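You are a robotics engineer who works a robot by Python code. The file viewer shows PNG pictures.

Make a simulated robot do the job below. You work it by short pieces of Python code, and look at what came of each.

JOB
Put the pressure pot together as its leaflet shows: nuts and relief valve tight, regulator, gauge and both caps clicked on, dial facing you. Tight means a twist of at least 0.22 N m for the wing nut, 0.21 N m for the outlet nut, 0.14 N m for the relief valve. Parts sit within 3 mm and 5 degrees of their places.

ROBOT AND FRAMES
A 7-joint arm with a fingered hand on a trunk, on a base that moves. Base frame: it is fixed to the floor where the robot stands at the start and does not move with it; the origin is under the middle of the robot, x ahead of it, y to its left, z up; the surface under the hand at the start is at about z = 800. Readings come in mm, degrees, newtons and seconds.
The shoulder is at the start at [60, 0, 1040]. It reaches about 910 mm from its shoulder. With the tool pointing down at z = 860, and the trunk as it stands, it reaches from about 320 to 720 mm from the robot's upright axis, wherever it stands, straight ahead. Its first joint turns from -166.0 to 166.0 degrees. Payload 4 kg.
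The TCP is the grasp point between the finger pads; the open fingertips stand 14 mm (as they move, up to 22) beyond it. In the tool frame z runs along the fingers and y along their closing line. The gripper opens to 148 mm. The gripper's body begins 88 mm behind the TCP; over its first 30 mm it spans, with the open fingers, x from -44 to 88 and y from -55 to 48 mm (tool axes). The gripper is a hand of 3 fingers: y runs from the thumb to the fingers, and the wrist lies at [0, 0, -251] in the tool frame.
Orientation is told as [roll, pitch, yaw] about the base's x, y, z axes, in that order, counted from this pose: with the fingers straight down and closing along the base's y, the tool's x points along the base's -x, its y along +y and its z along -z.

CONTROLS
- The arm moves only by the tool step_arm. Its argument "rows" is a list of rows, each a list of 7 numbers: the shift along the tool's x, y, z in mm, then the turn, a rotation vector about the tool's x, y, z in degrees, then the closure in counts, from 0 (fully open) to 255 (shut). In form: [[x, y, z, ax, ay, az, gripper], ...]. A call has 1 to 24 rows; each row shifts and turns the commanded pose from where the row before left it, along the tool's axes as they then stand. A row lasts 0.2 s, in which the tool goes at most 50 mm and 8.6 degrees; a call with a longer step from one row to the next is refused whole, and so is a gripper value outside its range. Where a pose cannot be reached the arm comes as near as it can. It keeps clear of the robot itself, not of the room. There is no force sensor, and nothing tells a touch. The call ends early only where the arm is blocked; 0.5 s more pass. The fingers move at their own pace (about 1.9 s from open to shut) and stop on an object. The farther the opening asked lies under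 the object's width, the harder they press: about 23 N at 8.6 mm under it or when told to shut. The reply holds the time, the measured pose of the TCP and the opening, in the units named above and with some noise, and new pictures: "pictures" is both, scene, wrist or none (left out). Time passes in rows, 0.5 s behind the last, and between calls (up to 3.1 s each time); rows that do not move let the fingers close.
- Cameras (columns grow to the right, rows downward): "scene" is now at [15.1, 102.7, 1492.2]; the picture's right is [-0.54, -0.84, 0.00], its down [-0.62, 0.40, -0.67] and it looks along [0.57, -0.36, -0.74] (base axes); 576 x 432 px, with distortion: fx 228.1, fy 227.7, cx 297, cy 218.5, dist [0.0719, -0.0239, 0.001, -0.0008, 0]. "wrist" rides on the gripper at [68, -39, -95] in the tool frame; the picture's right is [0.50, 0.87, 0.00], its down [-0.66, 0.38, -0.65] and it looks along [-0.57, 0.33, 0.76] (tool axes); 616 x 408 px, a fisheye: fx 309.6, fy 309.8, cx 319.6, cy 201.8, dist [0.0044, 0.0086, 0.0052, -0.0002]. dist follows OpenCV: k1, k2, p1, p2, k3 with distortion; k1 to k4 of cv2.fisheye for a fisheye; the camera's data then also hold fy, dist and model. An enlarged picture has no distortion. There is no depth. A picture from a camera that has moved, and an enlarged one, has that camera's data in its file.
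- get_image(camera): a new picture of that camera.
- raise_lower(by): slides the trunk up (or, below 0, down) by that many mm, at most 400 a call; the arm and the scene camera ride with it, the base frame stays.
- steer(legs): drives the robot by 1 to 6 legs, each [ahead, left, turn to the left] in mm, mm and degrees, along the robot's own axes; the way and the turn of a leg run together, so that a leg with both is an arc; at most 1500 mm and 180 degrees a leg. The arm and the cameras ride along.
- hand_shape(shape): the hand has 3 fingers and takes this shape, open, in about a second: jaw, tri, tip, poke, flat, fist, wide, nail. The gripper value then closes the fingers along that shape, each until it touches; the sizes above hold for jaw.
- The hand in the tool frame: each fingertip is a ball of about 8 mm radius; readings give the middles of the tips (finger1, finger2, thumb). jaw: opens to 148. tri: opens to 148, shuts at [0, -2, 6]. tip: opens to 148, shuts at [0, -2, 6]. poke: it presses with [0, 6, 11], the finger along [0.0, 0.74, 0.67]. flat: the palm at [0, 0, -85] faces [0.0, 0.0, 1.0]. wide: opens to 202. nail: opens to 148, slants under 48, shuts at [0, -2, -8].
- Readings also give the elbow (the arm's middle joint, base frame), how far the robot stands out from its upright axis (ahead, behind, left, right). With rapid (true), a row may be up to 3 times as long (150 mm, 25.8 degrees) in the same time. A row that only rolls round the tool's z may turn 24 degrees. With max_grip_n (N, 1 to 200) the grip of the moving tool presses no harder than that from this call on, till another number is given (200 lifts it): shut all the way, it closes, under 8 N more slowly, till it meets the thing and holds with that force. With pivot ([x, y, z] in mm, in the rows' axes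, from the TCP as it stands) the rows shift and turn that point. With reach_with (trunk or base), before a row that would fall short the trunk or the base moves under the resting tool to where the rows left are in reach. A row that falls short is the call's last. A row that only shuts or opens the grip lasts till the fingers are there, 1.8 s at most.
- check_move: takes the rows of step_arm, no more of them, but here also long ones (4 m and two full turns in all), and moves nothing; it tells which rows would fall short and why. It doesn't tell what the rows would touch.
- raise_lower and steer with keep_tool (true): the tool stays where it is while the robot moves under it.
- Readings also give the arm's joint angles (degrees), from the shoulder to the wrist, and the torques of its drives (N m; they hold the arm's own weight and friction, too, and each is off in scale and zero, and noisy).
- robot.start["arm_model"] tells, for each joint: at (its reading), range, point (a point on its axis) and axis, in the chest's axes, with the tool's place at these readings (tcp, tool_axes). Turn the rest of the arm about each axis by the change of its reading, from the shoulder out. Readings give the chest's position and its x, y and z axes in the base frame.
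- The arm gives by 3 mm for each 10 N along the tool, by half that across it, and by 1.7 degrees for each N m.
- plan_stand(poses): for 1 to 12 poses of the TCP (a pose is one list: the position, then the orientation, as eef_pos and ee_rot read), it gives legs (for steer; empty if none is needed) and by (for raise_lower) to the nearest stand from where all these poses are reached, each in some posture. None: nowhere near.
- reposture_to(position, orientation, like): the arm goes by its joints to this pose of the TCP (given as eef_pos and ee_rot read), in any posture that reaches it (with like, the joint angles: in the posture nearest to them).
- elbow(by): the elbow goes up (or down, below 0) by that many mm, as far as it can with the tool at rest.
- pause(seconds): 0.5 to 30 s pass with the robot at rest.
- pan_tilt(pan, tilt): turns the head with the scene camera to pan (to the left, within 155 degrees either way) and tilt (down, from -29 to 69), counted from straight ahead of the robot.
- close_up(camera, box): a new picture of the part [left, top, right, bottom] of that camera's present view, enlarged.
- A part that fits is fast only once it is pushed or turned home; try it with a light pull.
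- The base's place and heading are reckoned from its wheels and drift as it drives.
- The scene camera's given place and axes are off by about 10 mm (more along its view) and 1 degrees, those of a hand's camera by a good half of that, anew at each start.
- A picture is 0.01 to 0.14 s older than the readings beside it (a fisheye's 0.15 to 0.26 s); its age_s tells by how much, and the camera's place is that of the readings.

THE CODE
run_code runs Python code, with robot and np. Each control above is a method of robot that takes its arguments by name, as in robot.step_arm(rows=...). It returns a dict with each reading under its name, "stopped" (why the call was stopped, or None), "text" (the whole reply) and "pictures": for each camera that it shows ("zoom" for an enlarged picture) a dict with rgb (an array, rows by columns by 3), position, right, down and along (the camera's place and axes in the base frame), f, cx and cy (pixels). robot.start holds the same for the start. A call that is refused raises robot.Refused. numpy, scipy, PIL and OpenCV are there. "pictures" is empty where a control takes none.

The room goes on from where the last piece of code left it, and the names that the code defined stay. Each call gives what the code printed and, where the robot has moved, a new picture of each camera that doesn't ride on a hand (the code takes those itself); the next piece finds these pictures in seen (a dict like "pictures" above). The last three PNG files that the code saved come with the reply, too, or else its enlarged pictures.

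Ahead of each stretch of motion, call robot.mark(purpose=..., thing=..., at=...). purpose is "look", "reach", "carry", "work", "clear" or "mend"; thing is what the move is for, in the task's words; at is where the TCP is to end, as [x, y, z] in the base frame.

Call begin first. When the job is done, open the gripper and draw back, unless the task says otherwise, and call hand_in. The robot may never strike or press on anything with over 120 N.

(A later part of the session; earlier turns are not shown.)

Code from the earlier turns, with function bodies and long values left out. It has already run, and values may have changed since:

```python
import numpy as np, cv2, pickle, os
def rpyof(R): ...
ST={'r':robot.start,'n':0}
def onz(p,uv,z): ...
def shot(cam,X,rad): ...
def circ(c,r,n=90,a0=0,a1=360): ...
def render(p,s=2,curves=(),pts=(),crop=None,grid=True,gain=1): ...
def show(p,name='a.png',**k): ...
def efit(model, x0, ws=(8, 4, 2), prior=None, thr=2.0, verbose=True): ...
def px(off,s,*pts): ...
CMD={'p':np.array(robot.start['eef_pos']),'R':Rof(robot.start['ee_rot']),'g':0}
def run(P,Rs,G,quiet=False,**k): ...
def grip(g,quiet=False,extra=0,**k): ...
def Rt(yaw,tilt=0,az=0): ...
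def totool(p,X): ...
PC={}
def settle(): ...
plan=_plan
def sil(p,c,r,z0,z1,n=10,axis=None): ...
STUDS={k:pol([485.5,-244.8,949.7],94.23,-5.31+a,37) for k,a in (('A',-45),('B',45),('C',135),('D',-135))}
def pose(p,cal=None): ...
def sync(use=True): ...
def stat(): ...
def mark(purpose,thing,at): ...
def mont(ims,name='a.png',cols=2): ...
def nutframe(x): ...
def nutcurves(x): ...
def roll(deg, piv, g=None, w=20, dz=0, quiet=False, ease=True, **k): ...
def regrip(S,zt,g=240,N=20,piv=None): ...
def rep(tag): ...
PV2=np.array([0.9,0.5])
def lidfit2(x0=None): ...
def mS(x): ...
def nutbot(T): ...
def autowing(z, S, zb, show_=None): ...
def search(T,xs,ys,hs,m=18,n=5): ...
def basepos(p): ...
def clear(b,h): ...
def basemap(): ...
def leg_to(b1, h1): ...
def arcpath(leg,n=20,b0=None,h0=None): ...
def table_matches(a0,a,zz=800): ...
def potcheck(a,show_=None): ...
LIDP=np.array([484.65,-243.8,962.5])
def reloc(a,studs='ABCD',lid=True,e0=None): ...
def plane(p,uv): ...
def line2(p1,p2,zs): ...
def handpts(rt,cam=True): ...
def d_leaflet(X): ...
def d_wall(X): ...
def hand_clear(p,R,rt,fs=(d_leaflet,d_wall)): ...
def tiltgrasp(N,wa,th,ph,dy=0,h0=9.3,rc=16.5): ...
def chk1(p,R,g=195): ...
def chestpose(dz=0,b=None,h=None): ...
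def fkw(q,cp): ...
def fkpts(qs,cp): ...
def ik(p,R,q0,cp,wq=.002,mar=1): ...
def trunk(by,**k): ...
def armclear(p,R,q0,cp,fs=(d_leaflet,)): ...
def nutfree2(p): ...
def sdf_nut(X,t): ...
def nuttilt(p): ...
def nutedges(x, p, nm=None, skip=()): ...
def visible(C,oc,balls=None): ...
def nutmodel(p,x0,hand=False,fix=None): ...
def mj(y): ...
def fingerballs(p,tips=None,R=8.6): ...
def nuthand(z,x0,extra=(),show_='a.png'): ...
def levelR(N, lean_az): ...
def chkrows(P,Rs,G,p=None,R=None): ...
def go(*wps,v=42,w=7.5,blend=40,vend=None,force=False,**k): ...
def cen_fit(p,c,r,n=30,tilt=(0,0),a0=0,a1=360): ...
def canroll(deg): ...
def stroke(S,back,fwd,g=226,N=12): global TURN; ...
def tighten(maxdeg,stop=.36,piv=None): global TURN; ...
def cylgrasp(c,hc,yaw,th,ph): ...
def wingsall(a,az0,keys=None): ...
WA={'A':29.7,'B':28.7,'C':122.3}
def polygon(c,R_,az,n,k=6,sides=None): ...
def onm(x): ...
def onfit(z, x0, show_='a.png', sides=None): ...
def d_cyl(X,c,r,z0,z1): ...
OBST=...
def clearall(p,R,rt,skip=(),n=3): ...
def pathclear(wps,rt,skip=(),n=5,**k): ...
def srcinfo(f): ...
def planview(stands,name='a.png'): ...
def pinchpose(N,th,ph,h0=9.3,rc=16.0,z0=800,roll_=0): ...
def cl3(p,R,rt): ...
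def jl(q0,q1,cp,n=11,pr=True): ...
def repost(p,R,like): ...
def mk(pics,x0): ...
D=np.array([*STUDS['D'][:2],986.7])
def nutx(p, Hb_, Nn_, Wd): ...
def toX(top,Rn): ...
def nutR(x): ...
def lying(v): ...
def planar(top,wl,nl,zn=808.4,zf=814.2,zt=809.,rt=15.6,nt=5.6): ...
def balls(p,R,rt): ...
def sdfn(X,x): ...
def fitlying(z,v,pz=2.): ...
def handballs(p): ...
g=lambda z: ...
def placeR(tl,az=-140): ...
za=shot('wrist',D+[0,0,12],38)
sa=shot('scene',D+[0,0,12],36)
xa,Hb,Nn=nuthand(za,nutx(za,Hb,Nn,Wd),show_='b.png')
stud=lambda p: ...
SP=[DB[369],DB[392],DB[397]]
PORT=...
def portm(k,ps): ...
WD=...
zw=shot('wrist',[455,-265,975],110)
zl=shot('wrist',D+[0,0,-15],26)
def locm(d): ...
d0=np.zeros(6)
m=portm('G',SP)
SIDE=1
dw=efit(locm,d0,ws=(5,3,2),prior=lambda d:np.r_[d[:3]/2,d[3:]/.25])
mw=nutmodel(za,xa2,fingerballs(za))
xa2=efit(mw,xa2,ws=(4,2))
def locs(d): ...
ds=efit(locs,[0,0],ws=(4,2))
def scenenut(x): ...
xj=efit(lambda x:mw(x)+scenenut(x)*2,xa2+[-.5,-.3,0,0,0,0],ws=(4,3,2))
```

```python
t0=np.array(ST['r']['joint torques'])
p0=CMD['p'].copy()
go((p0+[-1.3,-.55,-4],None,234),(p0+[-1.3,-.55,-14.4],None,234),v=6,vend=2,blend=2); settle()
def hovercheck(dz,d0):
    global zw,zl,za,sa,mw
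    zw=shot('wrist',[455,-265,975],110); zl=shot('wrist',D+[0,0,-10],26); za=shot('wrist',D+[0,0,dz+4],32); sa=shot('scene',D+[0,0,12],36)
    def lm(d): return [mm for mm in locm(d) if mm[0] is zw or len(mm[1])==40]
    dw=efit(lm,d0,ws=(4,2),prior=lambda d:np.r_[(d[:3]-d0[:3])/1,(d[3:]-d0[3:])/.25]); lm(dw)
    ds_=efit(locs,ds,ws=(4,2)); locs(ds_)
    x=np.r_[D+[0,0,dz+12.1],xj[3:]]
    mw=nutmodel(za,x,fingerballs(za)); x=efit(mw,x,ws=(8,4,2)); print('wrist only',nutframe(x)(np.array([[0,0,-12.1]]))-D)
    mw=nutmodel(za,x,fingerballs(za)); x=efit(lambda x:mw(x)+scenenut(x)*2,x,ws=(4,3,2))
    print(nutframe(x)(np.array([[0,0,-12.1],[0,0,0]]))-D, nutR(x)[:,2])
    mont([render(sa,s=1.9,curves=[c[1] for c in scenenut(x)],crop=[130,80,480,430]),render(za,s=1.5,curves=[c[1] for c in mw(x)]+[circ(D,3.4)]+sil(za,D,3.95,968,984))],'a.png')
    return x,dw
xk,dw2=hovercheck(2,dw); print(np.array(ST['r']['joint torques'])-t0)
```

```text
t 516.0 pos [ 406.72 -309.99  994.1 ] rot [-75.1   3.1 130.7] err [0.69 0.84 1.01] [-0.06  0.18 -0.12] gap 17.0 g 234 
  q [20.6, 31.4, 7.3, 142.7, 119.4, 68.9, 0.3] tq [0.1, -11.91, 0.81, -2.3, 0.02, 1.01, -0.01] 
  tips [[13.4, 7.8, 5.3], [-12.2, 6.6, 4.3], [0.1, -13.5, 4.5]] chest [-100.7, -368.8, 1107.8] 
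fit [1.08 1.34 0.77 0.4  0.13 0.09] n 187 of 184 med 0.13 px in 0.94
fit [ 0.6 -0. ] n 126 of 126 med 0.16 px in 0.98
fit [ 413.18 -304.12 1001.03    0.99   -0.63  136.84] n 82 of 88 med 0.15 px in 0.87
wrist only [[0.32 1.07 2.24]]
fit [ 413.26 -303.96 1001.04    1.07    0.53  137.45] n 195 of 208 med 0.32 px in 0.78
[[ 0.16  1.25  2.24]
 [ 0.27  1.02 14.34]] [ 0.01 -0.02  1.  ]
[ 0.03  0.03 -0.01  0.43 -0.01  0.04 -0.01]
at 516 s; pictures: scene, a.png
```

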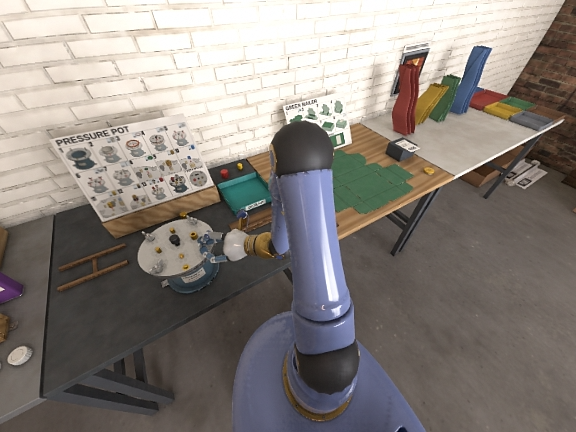

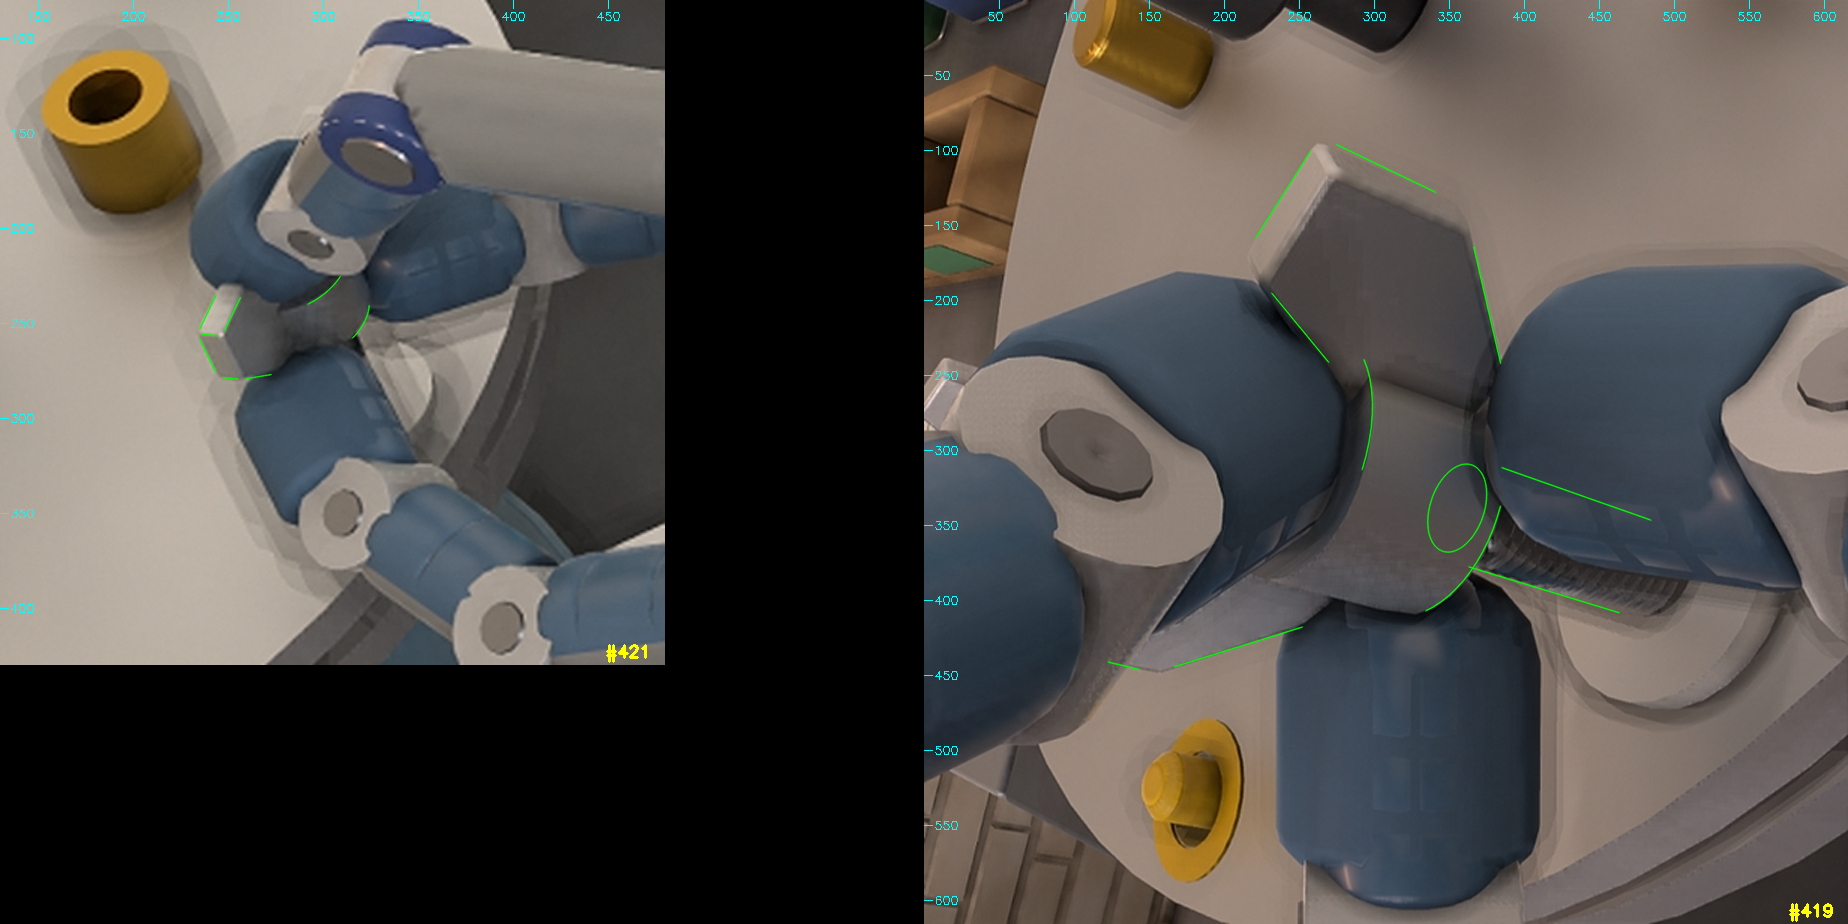

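```python
t0=np.array(ST['r']['joint torques'])
p0=CMD['p'].copy(); R=CMD['R'].copy(); c=np.array([-.2,-1.15,0])
run(np.array([p0+c+[0,0,-d] for d in (.6,1.4,2.4,3.6,5,6.5,8,9.2)]),[R]*8,[234]*8); settle()
xk,dw3=hovercheck(-7,dw2); print(np.array(ST['r']['joint torques'])-t0)
```

```text
t 518.3 pos [ 405.63 -311.4   983.6 ] rot [-75.1   3.1 130.7] err [-0.2   0.58 -0.29] [-0.06  0.18 -0.12] gap 17.0 g 234 
  q [20.6, 33.5, 7.0, 142.4, 119.6, 69.6, -1.3] tq [0.05, -11.59, 0.83, -2.46, 0.01, 1.12, -0.06] 
  tips [[13.4, 7.8, 5.3], [-12.0, 8.3, 5.3], [0.3, -14.8, 5.1]] chest [-100.6, -368.9, 1107.8] 
fit [1.12 1.4  0.52 0.4  0.29 0.07] n 162 of 184 med 0.13 px in 0.96
fit [ 0.7  -0.01] n 126 of 126 med 0.17 px in 0.98
fit [ 412.94 -305.23  991.54   -0.19   -0.66  137.12] n 76 of 91 med 0.14 px in 0.84
wrist only [[ 0.09 -0.29 -7.26]]
fit [ 412.99 -305.11  991.49   -0.28   -0.01  137.45] n 197 of 225 med 0.31 px in 0.81
[[ 0.01 -0.19 -7.31]
 [ 0.   -0.13  4.79]] [-0.  0.  1.]
[-0.04 -0.49  0.08  0.14 -0.06  0.    0.  ]
at 519 s; pictures: scene, a.png
```

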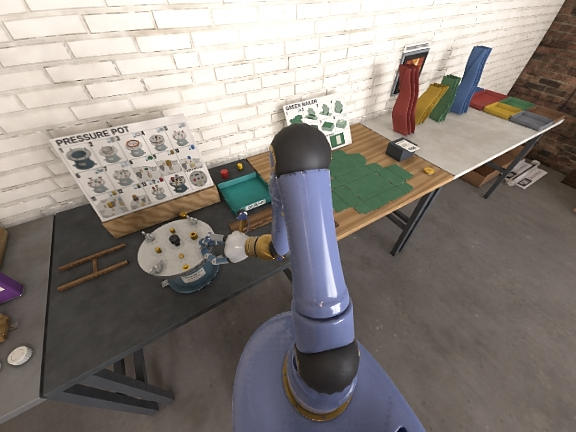

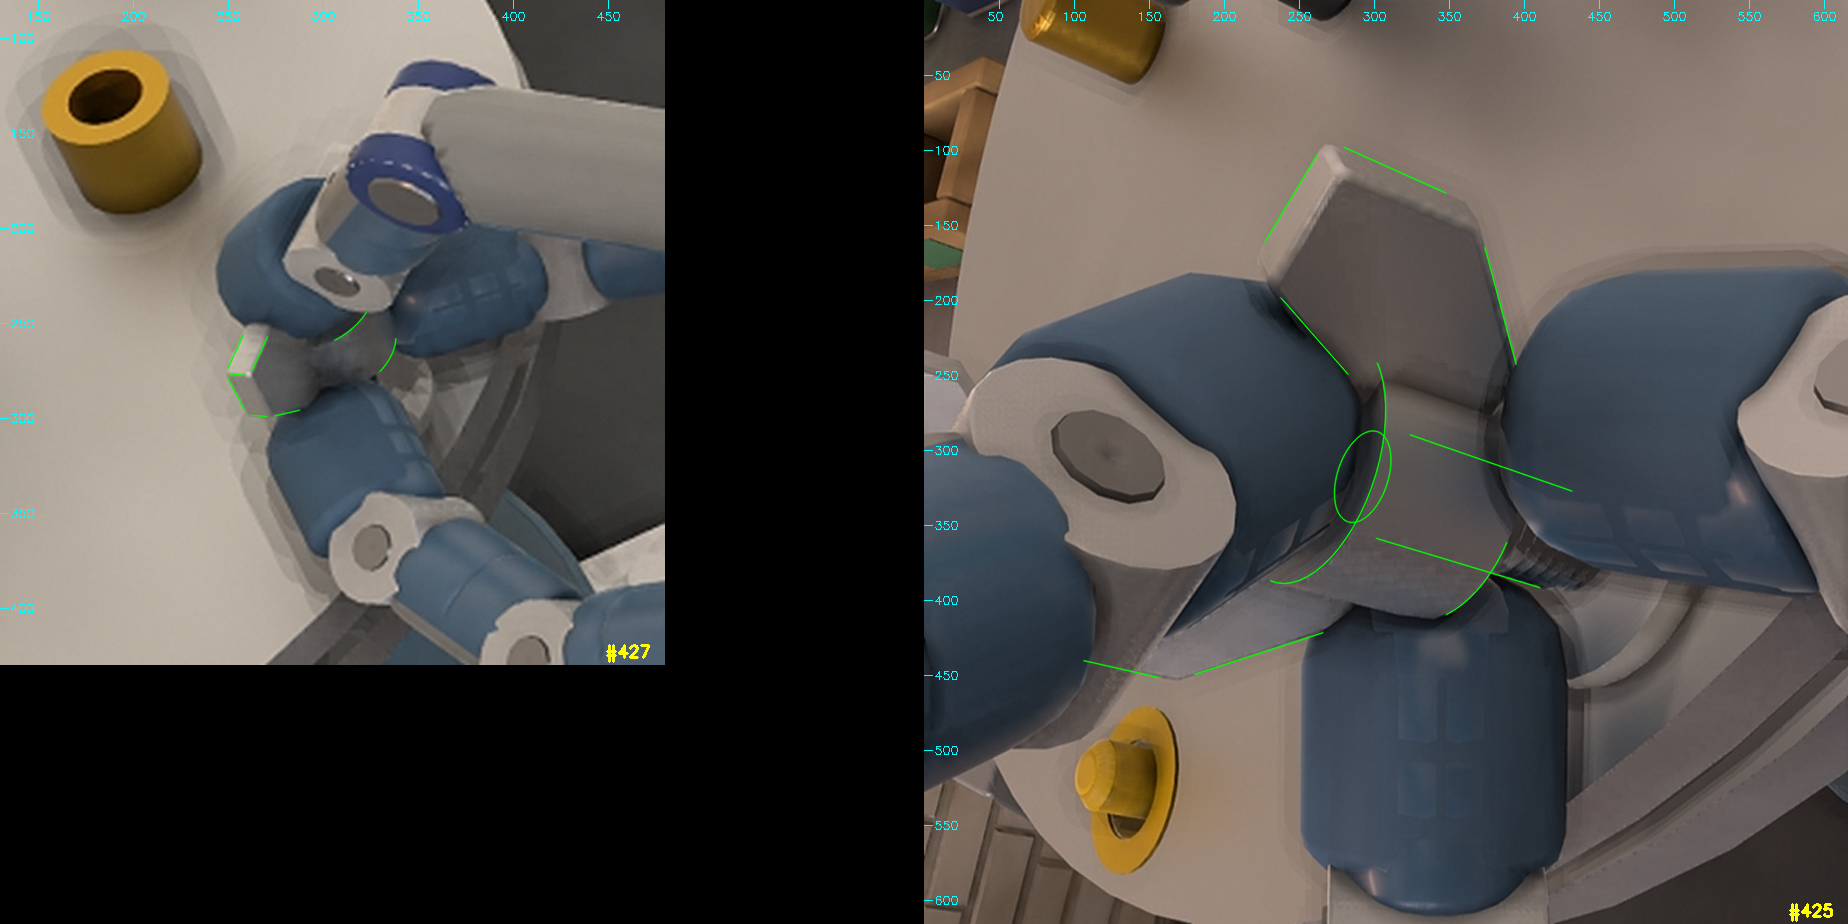

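```python
p0=CMD['p'].copy(); R=CMD['R'].copy(); bk=np.array([-.77,-.64,0])
mark('work','wing nut',D+[0,0,-2])
run(np.array([p0+bk*b+[0,0,d] for b,d in ((0,.5),(.3,2),(.8,4),(1.5,6.5),(3,9))]),[R]*5,[222,212,202,192,183],max_grip_n=12,quiet=True)
zb=shot('wrist',D+[0,0,-6],34); sb=shot('scene',D+[0,0,0],36)
mont([render(sb,s=1.5),render(zb,s=1.3,curves=nutcurves(np.r_[D+[0,0,-3.9],0,0,137]))],'a.png')
```

```text
at 520 s; pictures: scene, a.png
```

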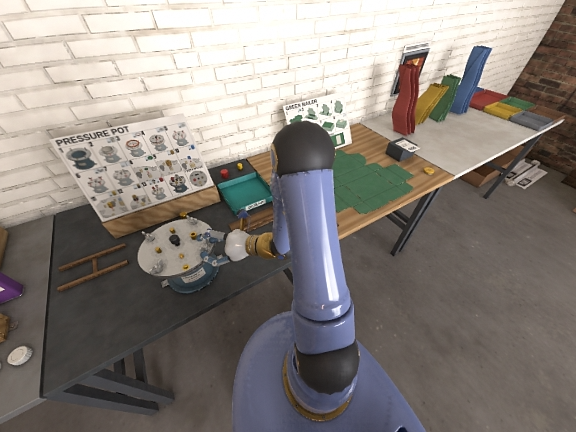

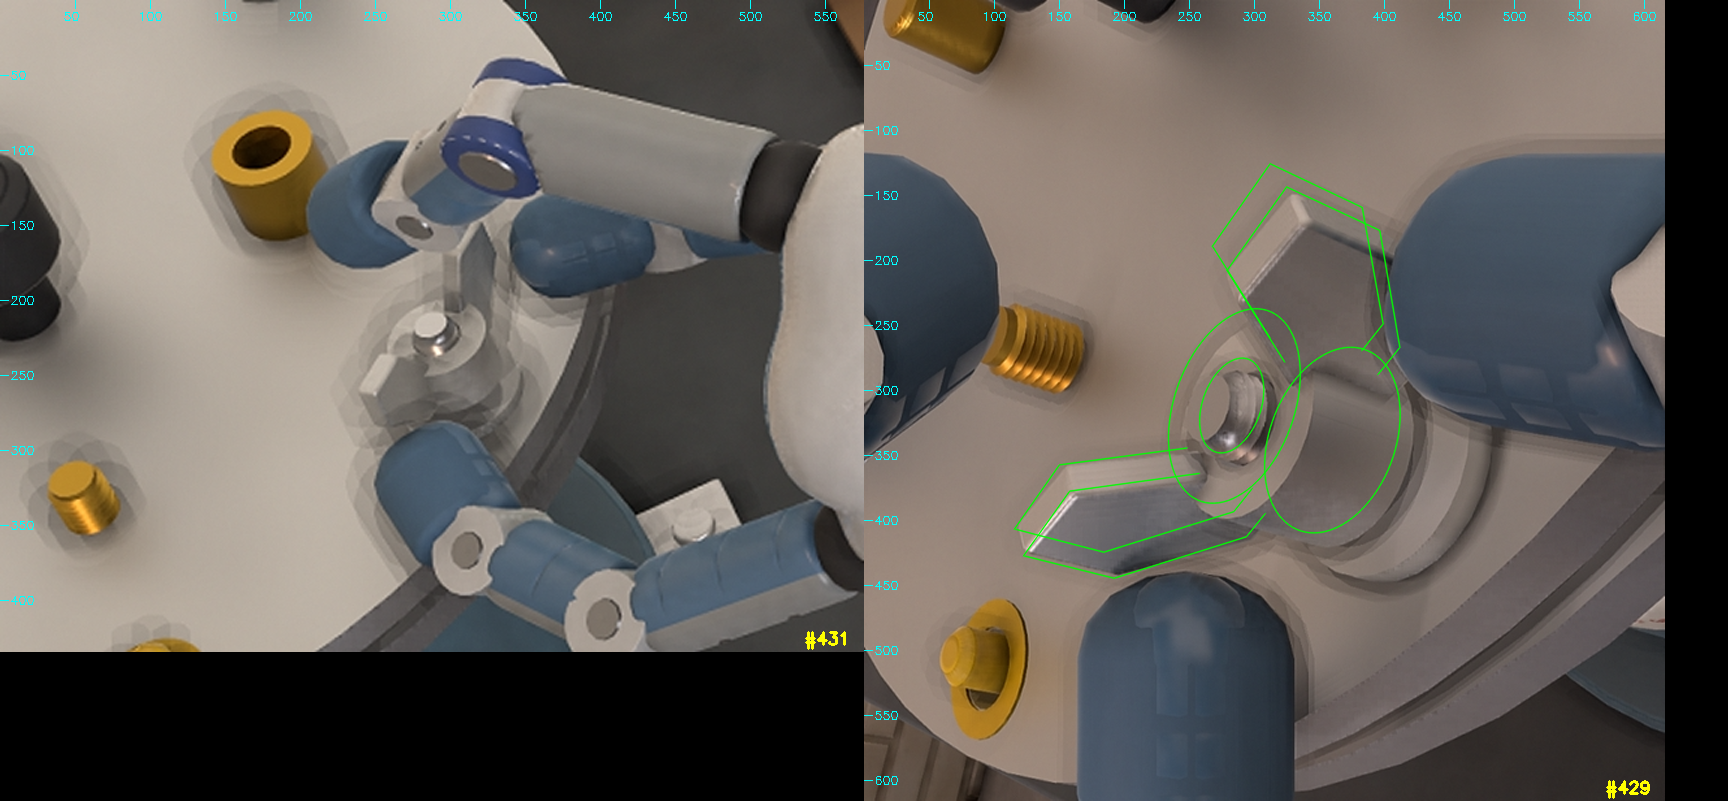

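```python
OBST['wnD']=(D[:2].copy(),21,963,993.5); OBST['G']=(PORT['G'][:2],6,963,979.5)
p0=CMD['p'].copy(); R=CMD['R'].copy()
wps=[(p0+bk*12+[0,0,22],Rt(135,66,40),172),(D+[-5,-4,36],Rt(165,30,40),162),(D+[0,0,30],Rt(205),160)]
print(pathclear(wps,None,skip=('wnD',),blend=10)); 
P_,Rs_,G_=plan(wps,blend=10); xn=np.r_[D+[0,0,-3.9],0,0,135]
print([round(float(np.min(sdfn(p_+handpts(8+74*(1-g/255))[:30+15,:3]@R_.T,xn).min(1)-handpts(20)[:45,3])),1) for p_,R_,g in zip(P_,Rs_,G_)])
go(*wps,blend=10,w=8.3); settle(); sync()
zc=shot('wrist',D+[0,0,-6],36)
xw,rel=autowing(zc,D,970.7,'a.png'); print(xw)
print(wingsall(shot('scene',[486,-245,965],150),{**WA,'D':135}))
```

```text
16 [(13.1, 'flange'), (16.0, 'washD'), (30.3, 'O'), (40.6, 'pin'), (43.3, 'body')]
[(13.1, 'flange'), (16.0, 'washD'), (30.3, 'O'), (40.6, 'pin'), (43.3, 'body')]
[6.3, 15.8, 16.2, 16.6, 16.5, 17.2, 18.6, 20.6, 20.5, 19.7, 19.2, 18.9, 19.0, 18.0, 16.5, 15.6]
t 523.7 pos [ 413.19 -305.64 1017.1 ] rot [  -0.4    0.2 -155.2] err [ 0.2  -0.66  0.4 ] [ 0.45 -0.01 -0.2 ] gap 54.6 g 160 
  q [-12.1, 22.7, 2.3, 98.3, -0.6, 58.9, 74.6] tq [-0.01, -13.54, -0.03, -6.06, 0.02, -0.06, 0.03] 
  tips [[30.9, 17.4, 6.5], [-31.0, 18.4, 5.6], [-0.3, -34.8, 5.6]] chest [-100.7, -368.8, 1107.8] 
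wing rel -14.6 axis [ 413.44 -306.15] protrusion -1.15 score 47 tool [-0.12  1.14 34.45]
[ 413.44 -306.15  971.45 -229.64  982.39]
{'A': 0.4, 'B': 28.1, 'C': 122.6, 'D': 123.8}
at 524 s; pictures: scene, a.png
```

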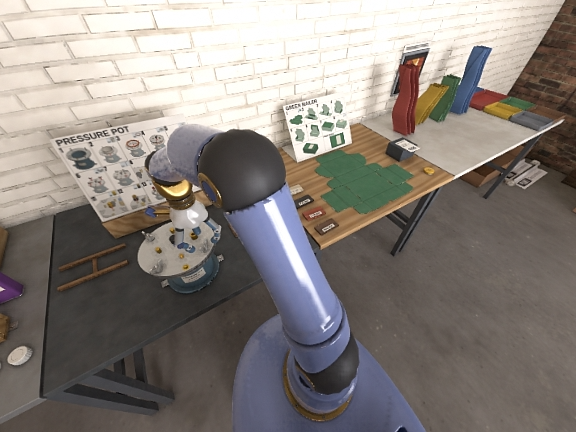

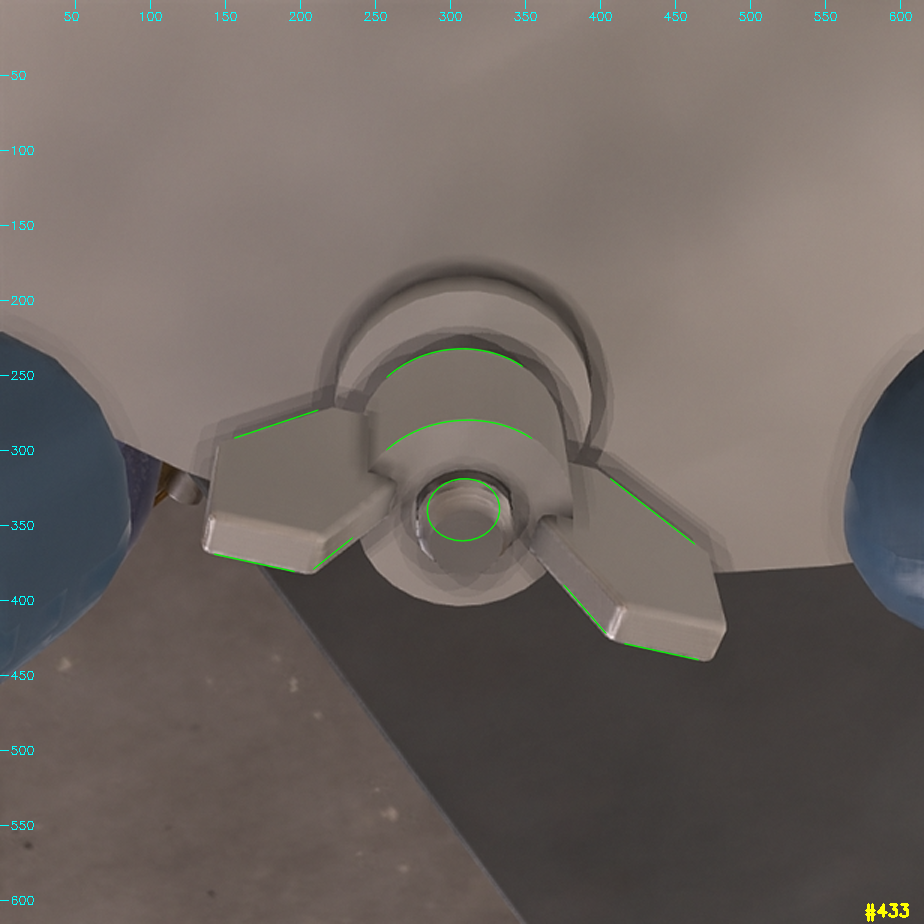

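```python
S=np.r_[xw[:2],986.7]; LZ=963.5; TURN=0
back=(xw[3]-60-rpyof(CMD['R'])[2])%180+180; print(back)
def canseq(*degs):
    rows=[]
    for d in degs:
        n=int(np.ceil(abs(d)/60)); rows+=[[0,0,0,0,0,d/n,CMD['g']]]*n
    return robot.check_move(rows=rows)['text'].split('\n')[0]
print(canseq(-back,360)); print(canseq(-back-30,400))
```

```text
225.3976682734433
every row is in reach
every row is in reach
at 524 s; pictures: scene
```

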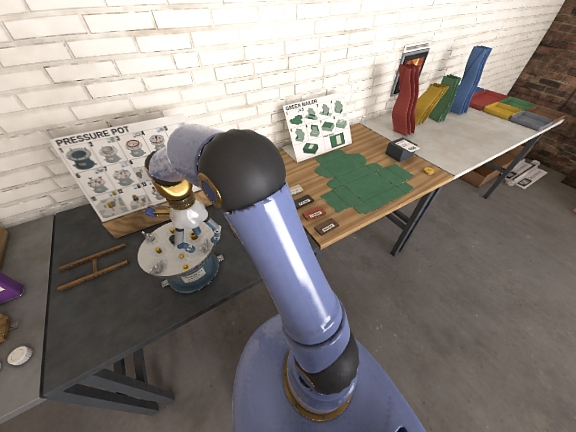

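```python
roll(-back,PV2,w=23.5,dz=CMD['p'][2]-(nutbot(0)+14.4+1),quiet=True)
regrip(S,nutbot(0)+14.4,g=226,N=12,piv=PV2); rep('gripped')
zc=shot('wrist',D+[0,0,-6],30); show(zc,'a.png',s=1.2)
canroll(360); roll(360,PV2,w=23.5,dz=1.25+1.8,quiet=True); TURN+=360; rep(TURN); stat()
zd=shot('wrist',D+[0,0,-6],30); show(zd,'b.png',s=1.2)
```

```text
Traceback (most recent call last):
  File "code265", line 2, in <module>
    roll(-back,PV2,w=23.5,dz=CMD['p'][2]-(nutbot(0)+14.4+1),quiet=True)
    ~~~~^^^^^^^^^^^^^^^^^^^^^^^^^^^^^^^^^^^^^^^^^^^^^^^^^^^^^^^^^^^^^^^
  File "code110", line 16, in roll
    r=robot.step_arm(rows=rows,pivot=[float(v) for v in piv],**k)
Refused: row 2 steps farther than a row can; nothing moved
at 524 s; pictures: scene
```

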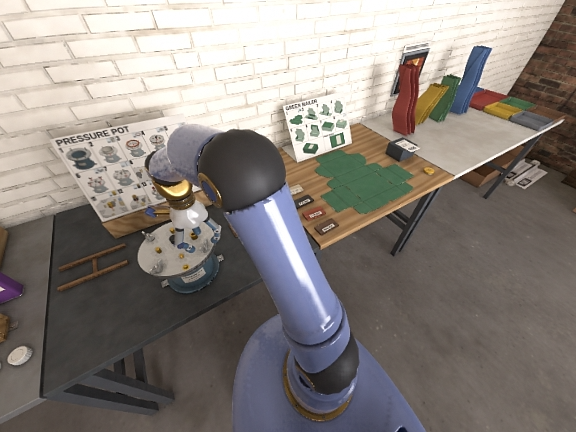

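```python
roll(-25,PV2,w=8.4,ease=False,dz=CMD['p'][2]-(nutbot(0)+14.4+1),quiet=True)
roll(-(back-25),PV2,w=23.5,quiet=True)
regrip(S,nutbot(0)+14.4,g=226,N=12,piv=PV2); rep('gripped')
zc=shot('wrist',D+[0,0,-6],30)
canroll(360); roll(360,PV2,w=23.5,dz=1.25+1.0,quiet=True); TURN+=360; rep(TURN); stat()
zd=shot('wrist',D+[0,0,-6],30); mont([render(zc,s=1.4),render(zd,s=1.4)],'a.png')
```

```text
gripped tq7 0.01 q7 -128.8 lag -0.24 gap 20.8 [[14.9, 8.3, 4.7], [-13.2, 6.8, 5.3], [0.6, -14.3, 4.6]]
360 tq7 -0.02 q7 172.6 lag 0.26 gap 21.1 [[14.2, 7.4, 3.6], [-12.0, 6.9, 3.6], [0.6, -14.3, 4.6]]
t 534.1 pos [ 413.99 -305.04  983.7 ] rot [-0.1 -0.2 70.1] err [-0.23  0.43  0.15] [ 0.06 -0.16 -0.26] gap 21.1 g 226 
  q [-61.7, 45.8, -70.0, 100.7, 46.8, 68.0, 172.6] tq [0.6, -12.62, -5.63, -5.31, -0.03, -0.07, -0.02] 
  tips [[14.2, 7.4, 3.6], [-12.0, 6.9, 3.6], [0.6, -14.3, 4.6]] chest [-101.2, -368.8, 1105.7]
at 534 s; pictures: scene, a.png
```

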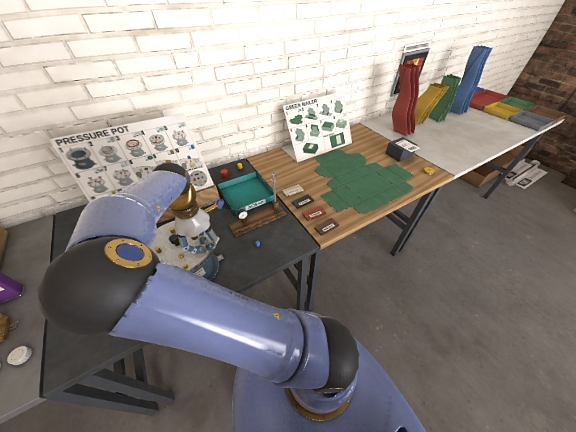

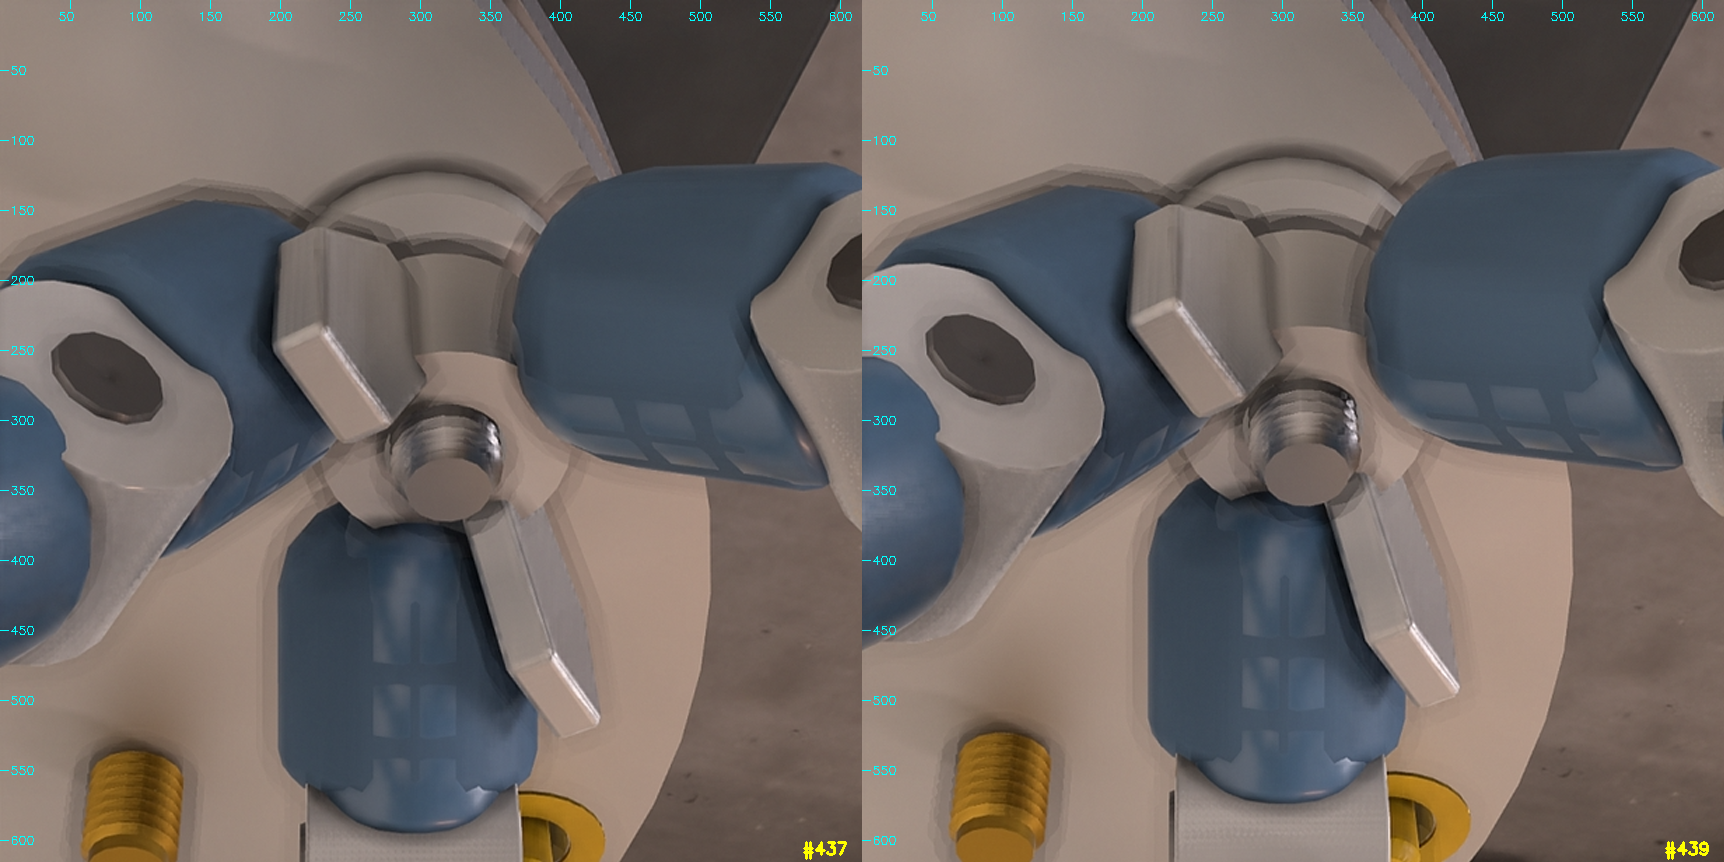

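```python
def protr(z,zb):
    # stud top circle and hub top arc in the same picture
    o,_=pose(z); ac=np.degrees(np.arctan2(o[1]-S[1],o[0]-S[0]))
    def m(x): return [(z,circ([x[0],x[1],x[2]],2.95,30),0),(z,circ([x[0],x[1],x[3]],4.39,16,ac-50,ac+50),0),(z,circ([x[0],x[1],x[3]],9,10,ac-8,ac+25),0)]
    c=onz(z,TOPPX,986.7)[0]
    x=efit(m,np.r_[c,zb+12.1],ws=(10,6,3,2),prior=lambda x:[(x[2]-986.7)/.2],verbose=False); print('protrusion %.2f'%(x[2]-x[3]),x,totool(z,x[:3])); return x,m
TOPPX=px(0,1.4,(448,489)); x1,m1=protr(zc,970.7)
TOPPX=px([862,0],1.4,(1308,474)); x2,m2=protr(zd,969.5)
mont([render(zc,s=3,crop=[220,220,420,420],curves=[k[1] for k in m1(x1)]),render(zd,s=3,crop=[220,220,420,420],curves=[k[1] for k in m2(x2)])],'a.png')
```

```text
protrusion 4.11 [ 411.57 -306.12  987.45  983.34] [ 1.49  2.27 -1.65]
protrusion 5.34 [ 412.01 -306.56  986.7   981.36] [ 1.77  1.71 -3.16]
at 534 s; pictures: a.png
```

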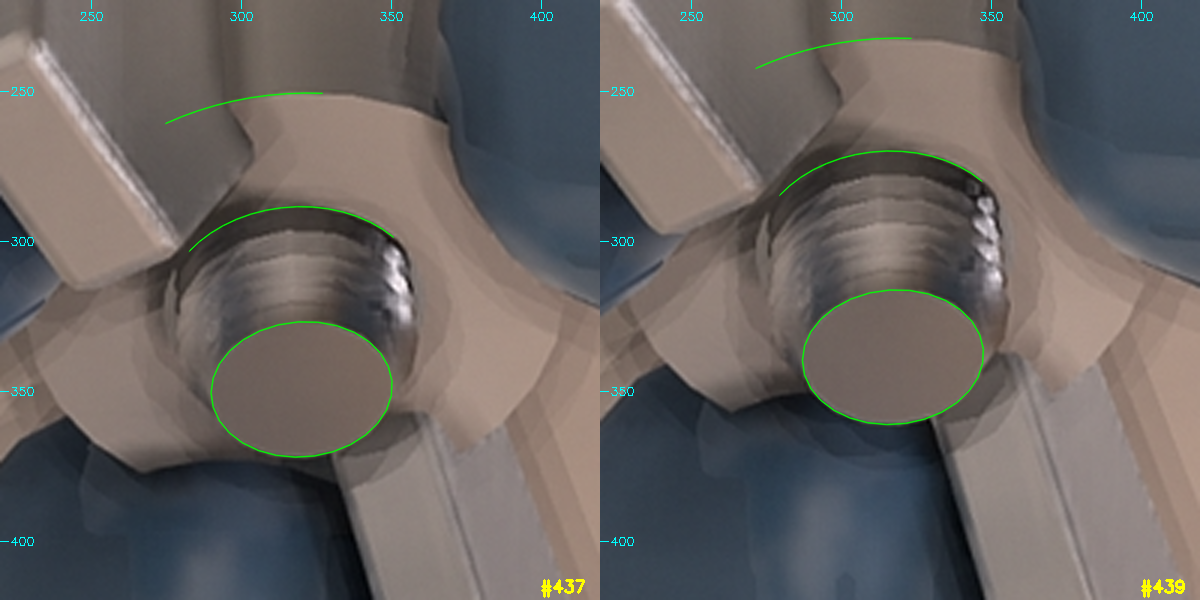

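```python
for i in range(2):
    grip(160,quiet=True); stroke(S,360,360)
zd=shot('wrist',D+[0,0,-6],30); show(zd,'a.png',s=1.4)
xl_=lidfit2() if False else None
```

```text
720 tq7 -0.03 q7 172.3 lag -0.04 gap 18.7 [[13.8, 8.2, 5.3], [-11.9, 7.0, 4.3], [0.3, -13.3, 4.7]]
   q [-61.7, 45.8, -70.0, 100.8, 46.8, 68.0, 172.3] err [-0.   1.3  1.1]
1080 tq7 -0.01 q7 171.7 lag 0.26 gap 19.3 [[15.6, 8.2, 4.8], [-12.2, 6.9, 3.5], [-0.3, -14.1, 4.4]]
   q [-62.1, 47.3, -71.1, 100.7, 48.3, 68.8, 171.7] err [-0.7  0.4  0.8]
at 558 s; pictures: scene, a.png
```

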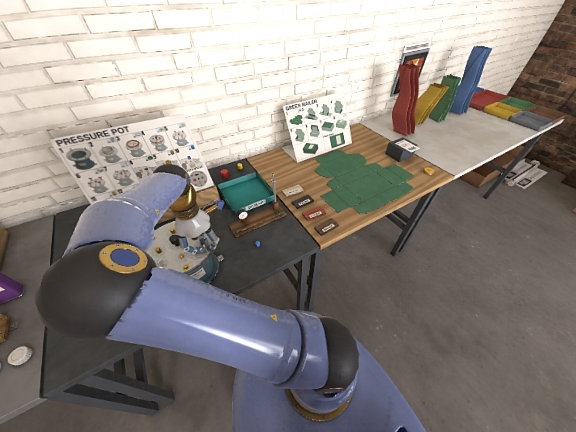

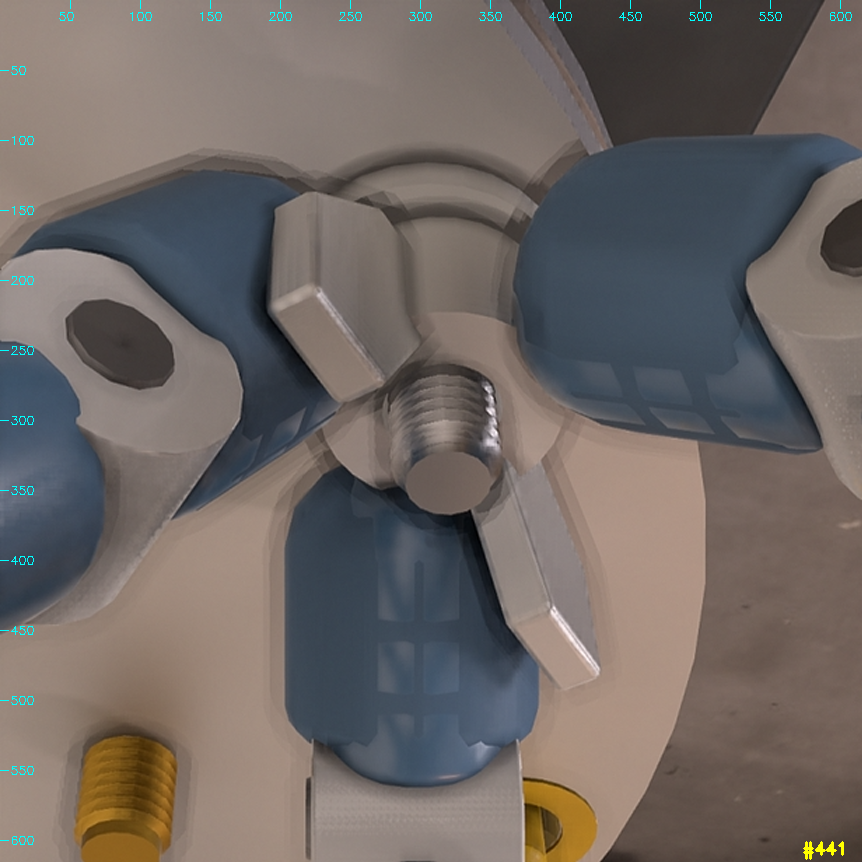

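```python
TOPPX=px(0,1.4,(447,482)); protr(zd,967)
grip(160,quiet=True); stroke(S,360,270,g=228)
done=tighten(90,stop=.36); print(done); stat()
```

```text
protrusion 7.74 [ 411.98 -306.85  987.86  980.11] [ 2.04  1.65 -5.81]
1350 tq7 0.02 q7 93.4 lag 0.46 gap 18.1 [[14.0, 8.3, 4.4], [-13.1, 7.3, 5.5], [-0.2, -14.3, 5.3]]
   q [-52.5, 35.2, -52.2, 101.2, 32.1, 59.6, 93.4] err [-0.1  1.6  0.2]
1370 tq7 0.03 q7 110.8 lag 0.26 gap 17.5 [[14.0, 8.3, 4.4], [-11.9, 7.5, 4.9], [-0.2, -14.3, 5.3]]
1390 tq7 0.0 q7 127.8 lag 0.26 gap 16.9 [[14.2, 8.5, 5.7], [-12.7, 7.0, 6.3], [-0.2, -14.3, 5.3]]
1410 tq7 -0.01 q7 145.1 lag -0.14 gap 17.3 [[13.0, 9.1, 5.4], [-12.7, 7.0, 6.3], [-0.2, -14.3, 5.3]]
1430 tq7 0.04 q7 162.6 lag -0.14 gap 17.2 [[13.0, 9.1, 5.4], [-12.7, 7.0, 6.3], [-0.2, -14.3, 5.3]]
1440 tq7 0.0 q7 171.6 lag -0.14 gap 17.3 [[13.0, 9.1, 5.4], [-12.7, 7.0, 6.3], [-0.2, -14.3, 5.3]]
False
t 571.9 pos [ 413.49 -305.54  980.1 ] rot [-0.3 -0.2 70.5] err [-0.72 -0.07 -1.01] [-0.   -0.35  0.14] gap 17.3 g 228 
  q [-61.7, 46.7, -70.3, 101.0, 47.8, 68.0, 171.6] tq [0.61, -12.34, -6.64, -4.4, -0.44, -0.09, 0.0] 
  tips [[13.0, 9.1, 5.4], [-12.7, 7.0, 6.3], [-0.2, -14.3, 5.3]] chest [-101.2, -369.6, 1106.9]
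at 572 s; pictures: scene
```

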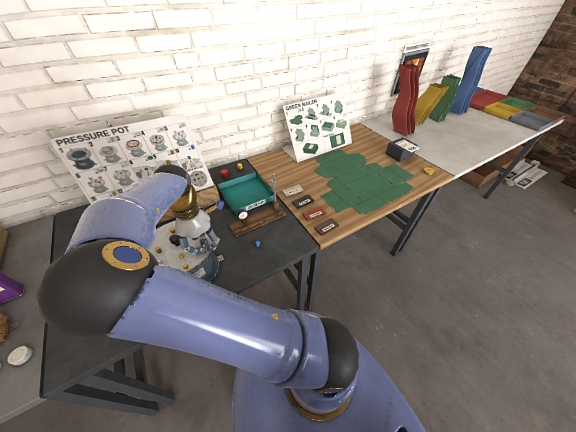

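```python
grip(160,quiet=True); canroll(-180); roll(-180,PV2,w=23.5,quiet=True)
regrip(S,nutbot(TURN)+14.6,g=236,N=16,piv=PV2); rep('gripped')
done=tighten(176,stop=.37); print(done); stat()
zd=shot('wrist',D+[0,0,-6],30); show(zd,'a.png',s=1.4)
```

```text
gripped tq7 0.0 q7 14.5 lag 0.06 gap 17.6 [[11.4, 8.8, 5.5], [-11.9, 5.8, 3.9], [0.1, -15.1, 5.9]]
1460 tq7 0.06 q7 31.6 lag 0.26 gap 16.6 [[11.4, 8.8, 5.5], [-11.6, 5.8, 3.8], [0.1, -15.1, 5.9]]
1480 tq7 0.12 q7 49.4 lag -0.04 gap 16.6 [[11.4, 8.8, 5.5], [-11.6, 5.8, 3.8], [0.1, -15.1, 5.9]]
1492 tq7 0.16 q7 60.0 lag -0.14 gap 16.6 [[12.9, 6.6, 5.1], [-10.1, 7.5, 4.8], [0.1, -15.1, 5.9]]
1504 tq7 0.2 q7 70.6 lag 0.06 gap 16.6 [[12.9, 6.6, 5.1], [-10.1, 7.5, 4.8], [0.1, -15.1, 5.9]]
1516 tq7 0.23 q7 81.3 lag 0.06 gap 16.5 [[13.6, 7.2, 4.7], [-8.4, 6.7, 4.2], [0.1, -15.1, 5.9]]
1528 tq7 0.29 q7 91.1 lag -0.14 gap 15.2 [[14.7, 7.8, 6.1], [-9.7, 2.2, 2.8], [0.4, -13.4, 4.7]]
1540 tq7 0.19 q7 101.9 lag -0.14 gap 15.3 [[14.7, 7.8, 6.1], [-9.3, 3.4, 2.4], [0.1, -11.4, 4.6]]
1552 tq7 0.27 q7 112.3 lag -0.54 gap 15.8 [[17.7, 5.7, 5.8], [-7.8, 4.7, 2.5], [0.0, -11.9, 4.2]]
1564 tq7 0.38 q7 122.6 lag -0.94 gap 15.4 [[18.2, 5.0, 6.1], [-7.1, 4.9, 1.3], [-0.1, -10.7, 3.7]]
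True
t 583.7 pos [ 408.95 -299.97  981.2 ] rot [  0.1  -0.3 127.3] err [-4.36  5.16  0.2 ] [0.09 0.26 0.94] gap 15.4 g 236 
  q [-56.9, 38.9, -59.0, 101.1, 37.5, 62.5, 122.6] tq [5.5, -13.21, -10.97, -7.76, -1.07, -3.23, 0.38] 
  tips [[18.2, 5.0, 6.1], [-7.1, 4.9, 1.3], [-0.1, -10.7, 3.7]] chest [-100.4, -367.2, 1106.9]
at 584 s; pictures: scene, a.png
```

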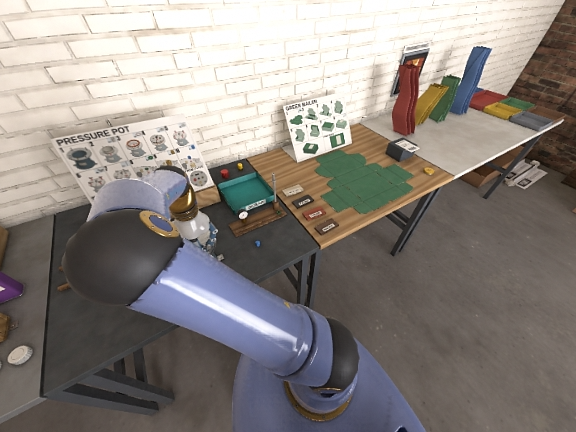

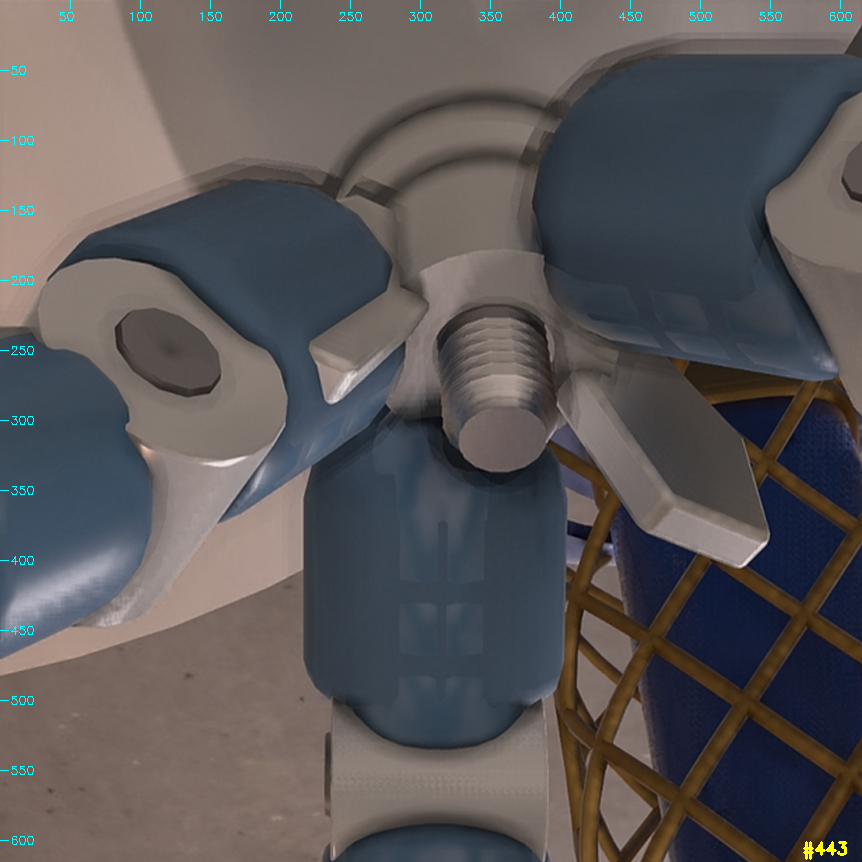

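```python
roll(-36,PV2,w=16,g=[230,215,190,170]); 
zd=shot('wrist',D+[0,0,-6],36); xw,rel=autowing(zd,D,966,'a.png'); print(xw, (130.4-xw[3])%180)
```

```text
t 585.5 pos [ 411.58 -304.35  981.  ] rot [ -0.2   0.  162.3] err [-1.15  1.05 -0.  ] [ 0.1  -0.06 -0.06] gap 48.7 g 170 
  q [-52.5, 35.1, -52.1, 101.3, 31.9, 59.6, 91.3] tq [-0.05, -13.15, -3.86, -5.35, -0.05, -0.02, -0.01] 
  tips [[27.7, 15.9, 6.0], [-27.4, 16.5, 6.4], [0.1, -32.3, 6.5]] chest [-100.8, -368.6, 1106.2] 
wing rel -66.1 axis [ 417.41 -303.64] protrusion 7.50 score 22 tool [  3.92  -3.11 -11.19]
[ 417.41 -303.64  972.6    36.21  992.2 ] 94.19450356287032
at 586 s; pictures: scene, a.png
```

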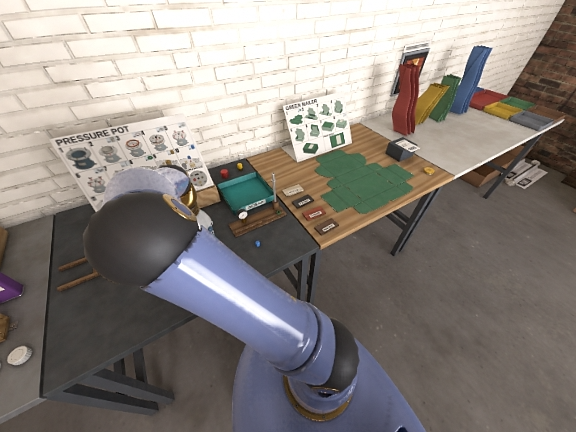

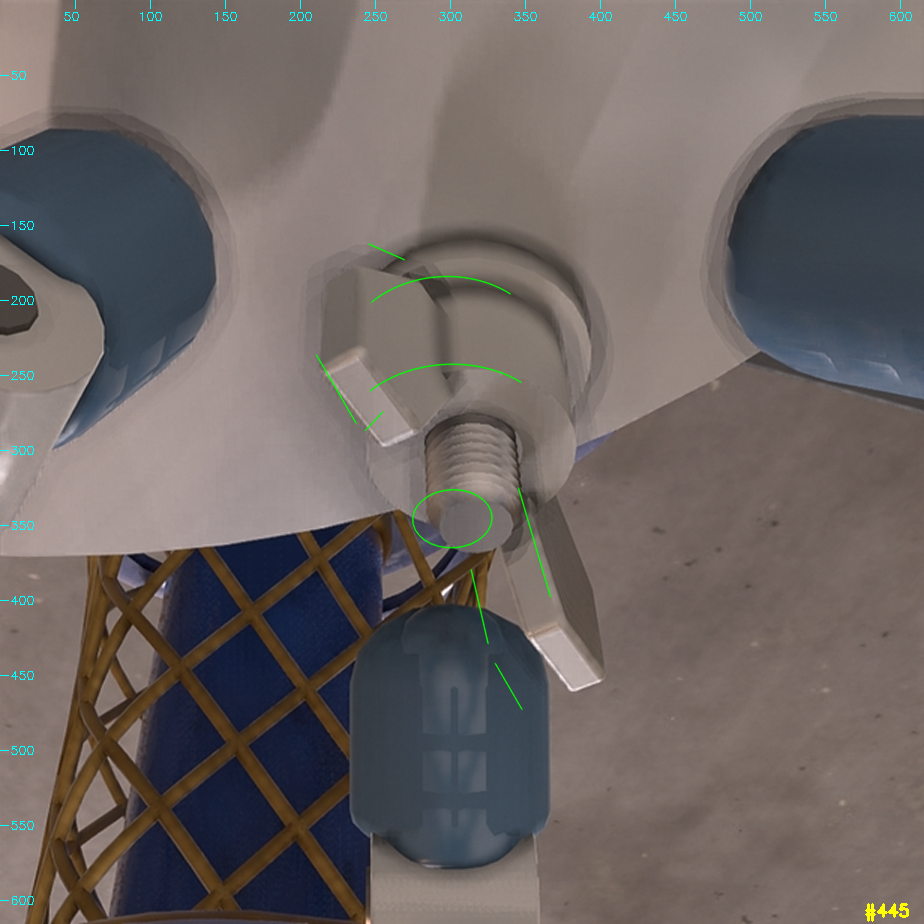

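```python
C=np.r_[STUDS['C'][:2],986.7]
mark('mend','wing nut',C+[0,0,-6])
p0=CMD['p'].copy()
wps=[(p0+[0,0,42],Rt(172),170),(C+[0,0,42],Rt(236),180),(C+[0,0,26],Rt(242.6),180)]
print(pathclear(wps,None,skip=('wnD','wnC'),blend=20))
go(*wps,blend=20,w=8.3); settle(); sync()
zc=shot('wrist',C+[0,0,-8],36); xw,rel=autowing(zc,C,966.5,'a.png'); print(xw)
sp=shot('scene',[486,-245,965],150); show(sp,'b.png',s=2)
```

```text
13 [(19.6, 'knob'), (20.1, 'flange'), (23.0, 'washD'), (24.0, 'V'), (36.3, 'pin')]
[(19.6, 'knob'), (20.1, 'flange'), (23.0, 'washD'), (24.0, 'V'), (36.3, 'pin')]
t 588.3 pos [ 423.17 -171.47 1013.5 ] rot [  -0.1   -0.2 -117.4] err [-2.16  0.82  0.8 ] [-0.13  0.18 -0.  ] gap 43.5 g 180 
  q [-51.4, 34.5, -33.0, 85.9, 19.8, 65.6, 37.1] tq [0.0, -15.32, -2.83, -6.22, -0.04, 0.04, 0.03] 
  tips [[26.6, 15.2, 6.6], [-25.8, 15.7, 6.2], [-0.1, -28.9, 5.6]] chest [-100.8, -368.4, 1106.5] 
wing rel -55.5 axis [ 425.65 -169.94] protrusion 5.63 score 24 tool [ 2.32 -0.42 22.28]
[ 425.65 -169.94  972.87 -232.94  990.6 ]
at 589 s; pictures: scene, a.png, b.png
```

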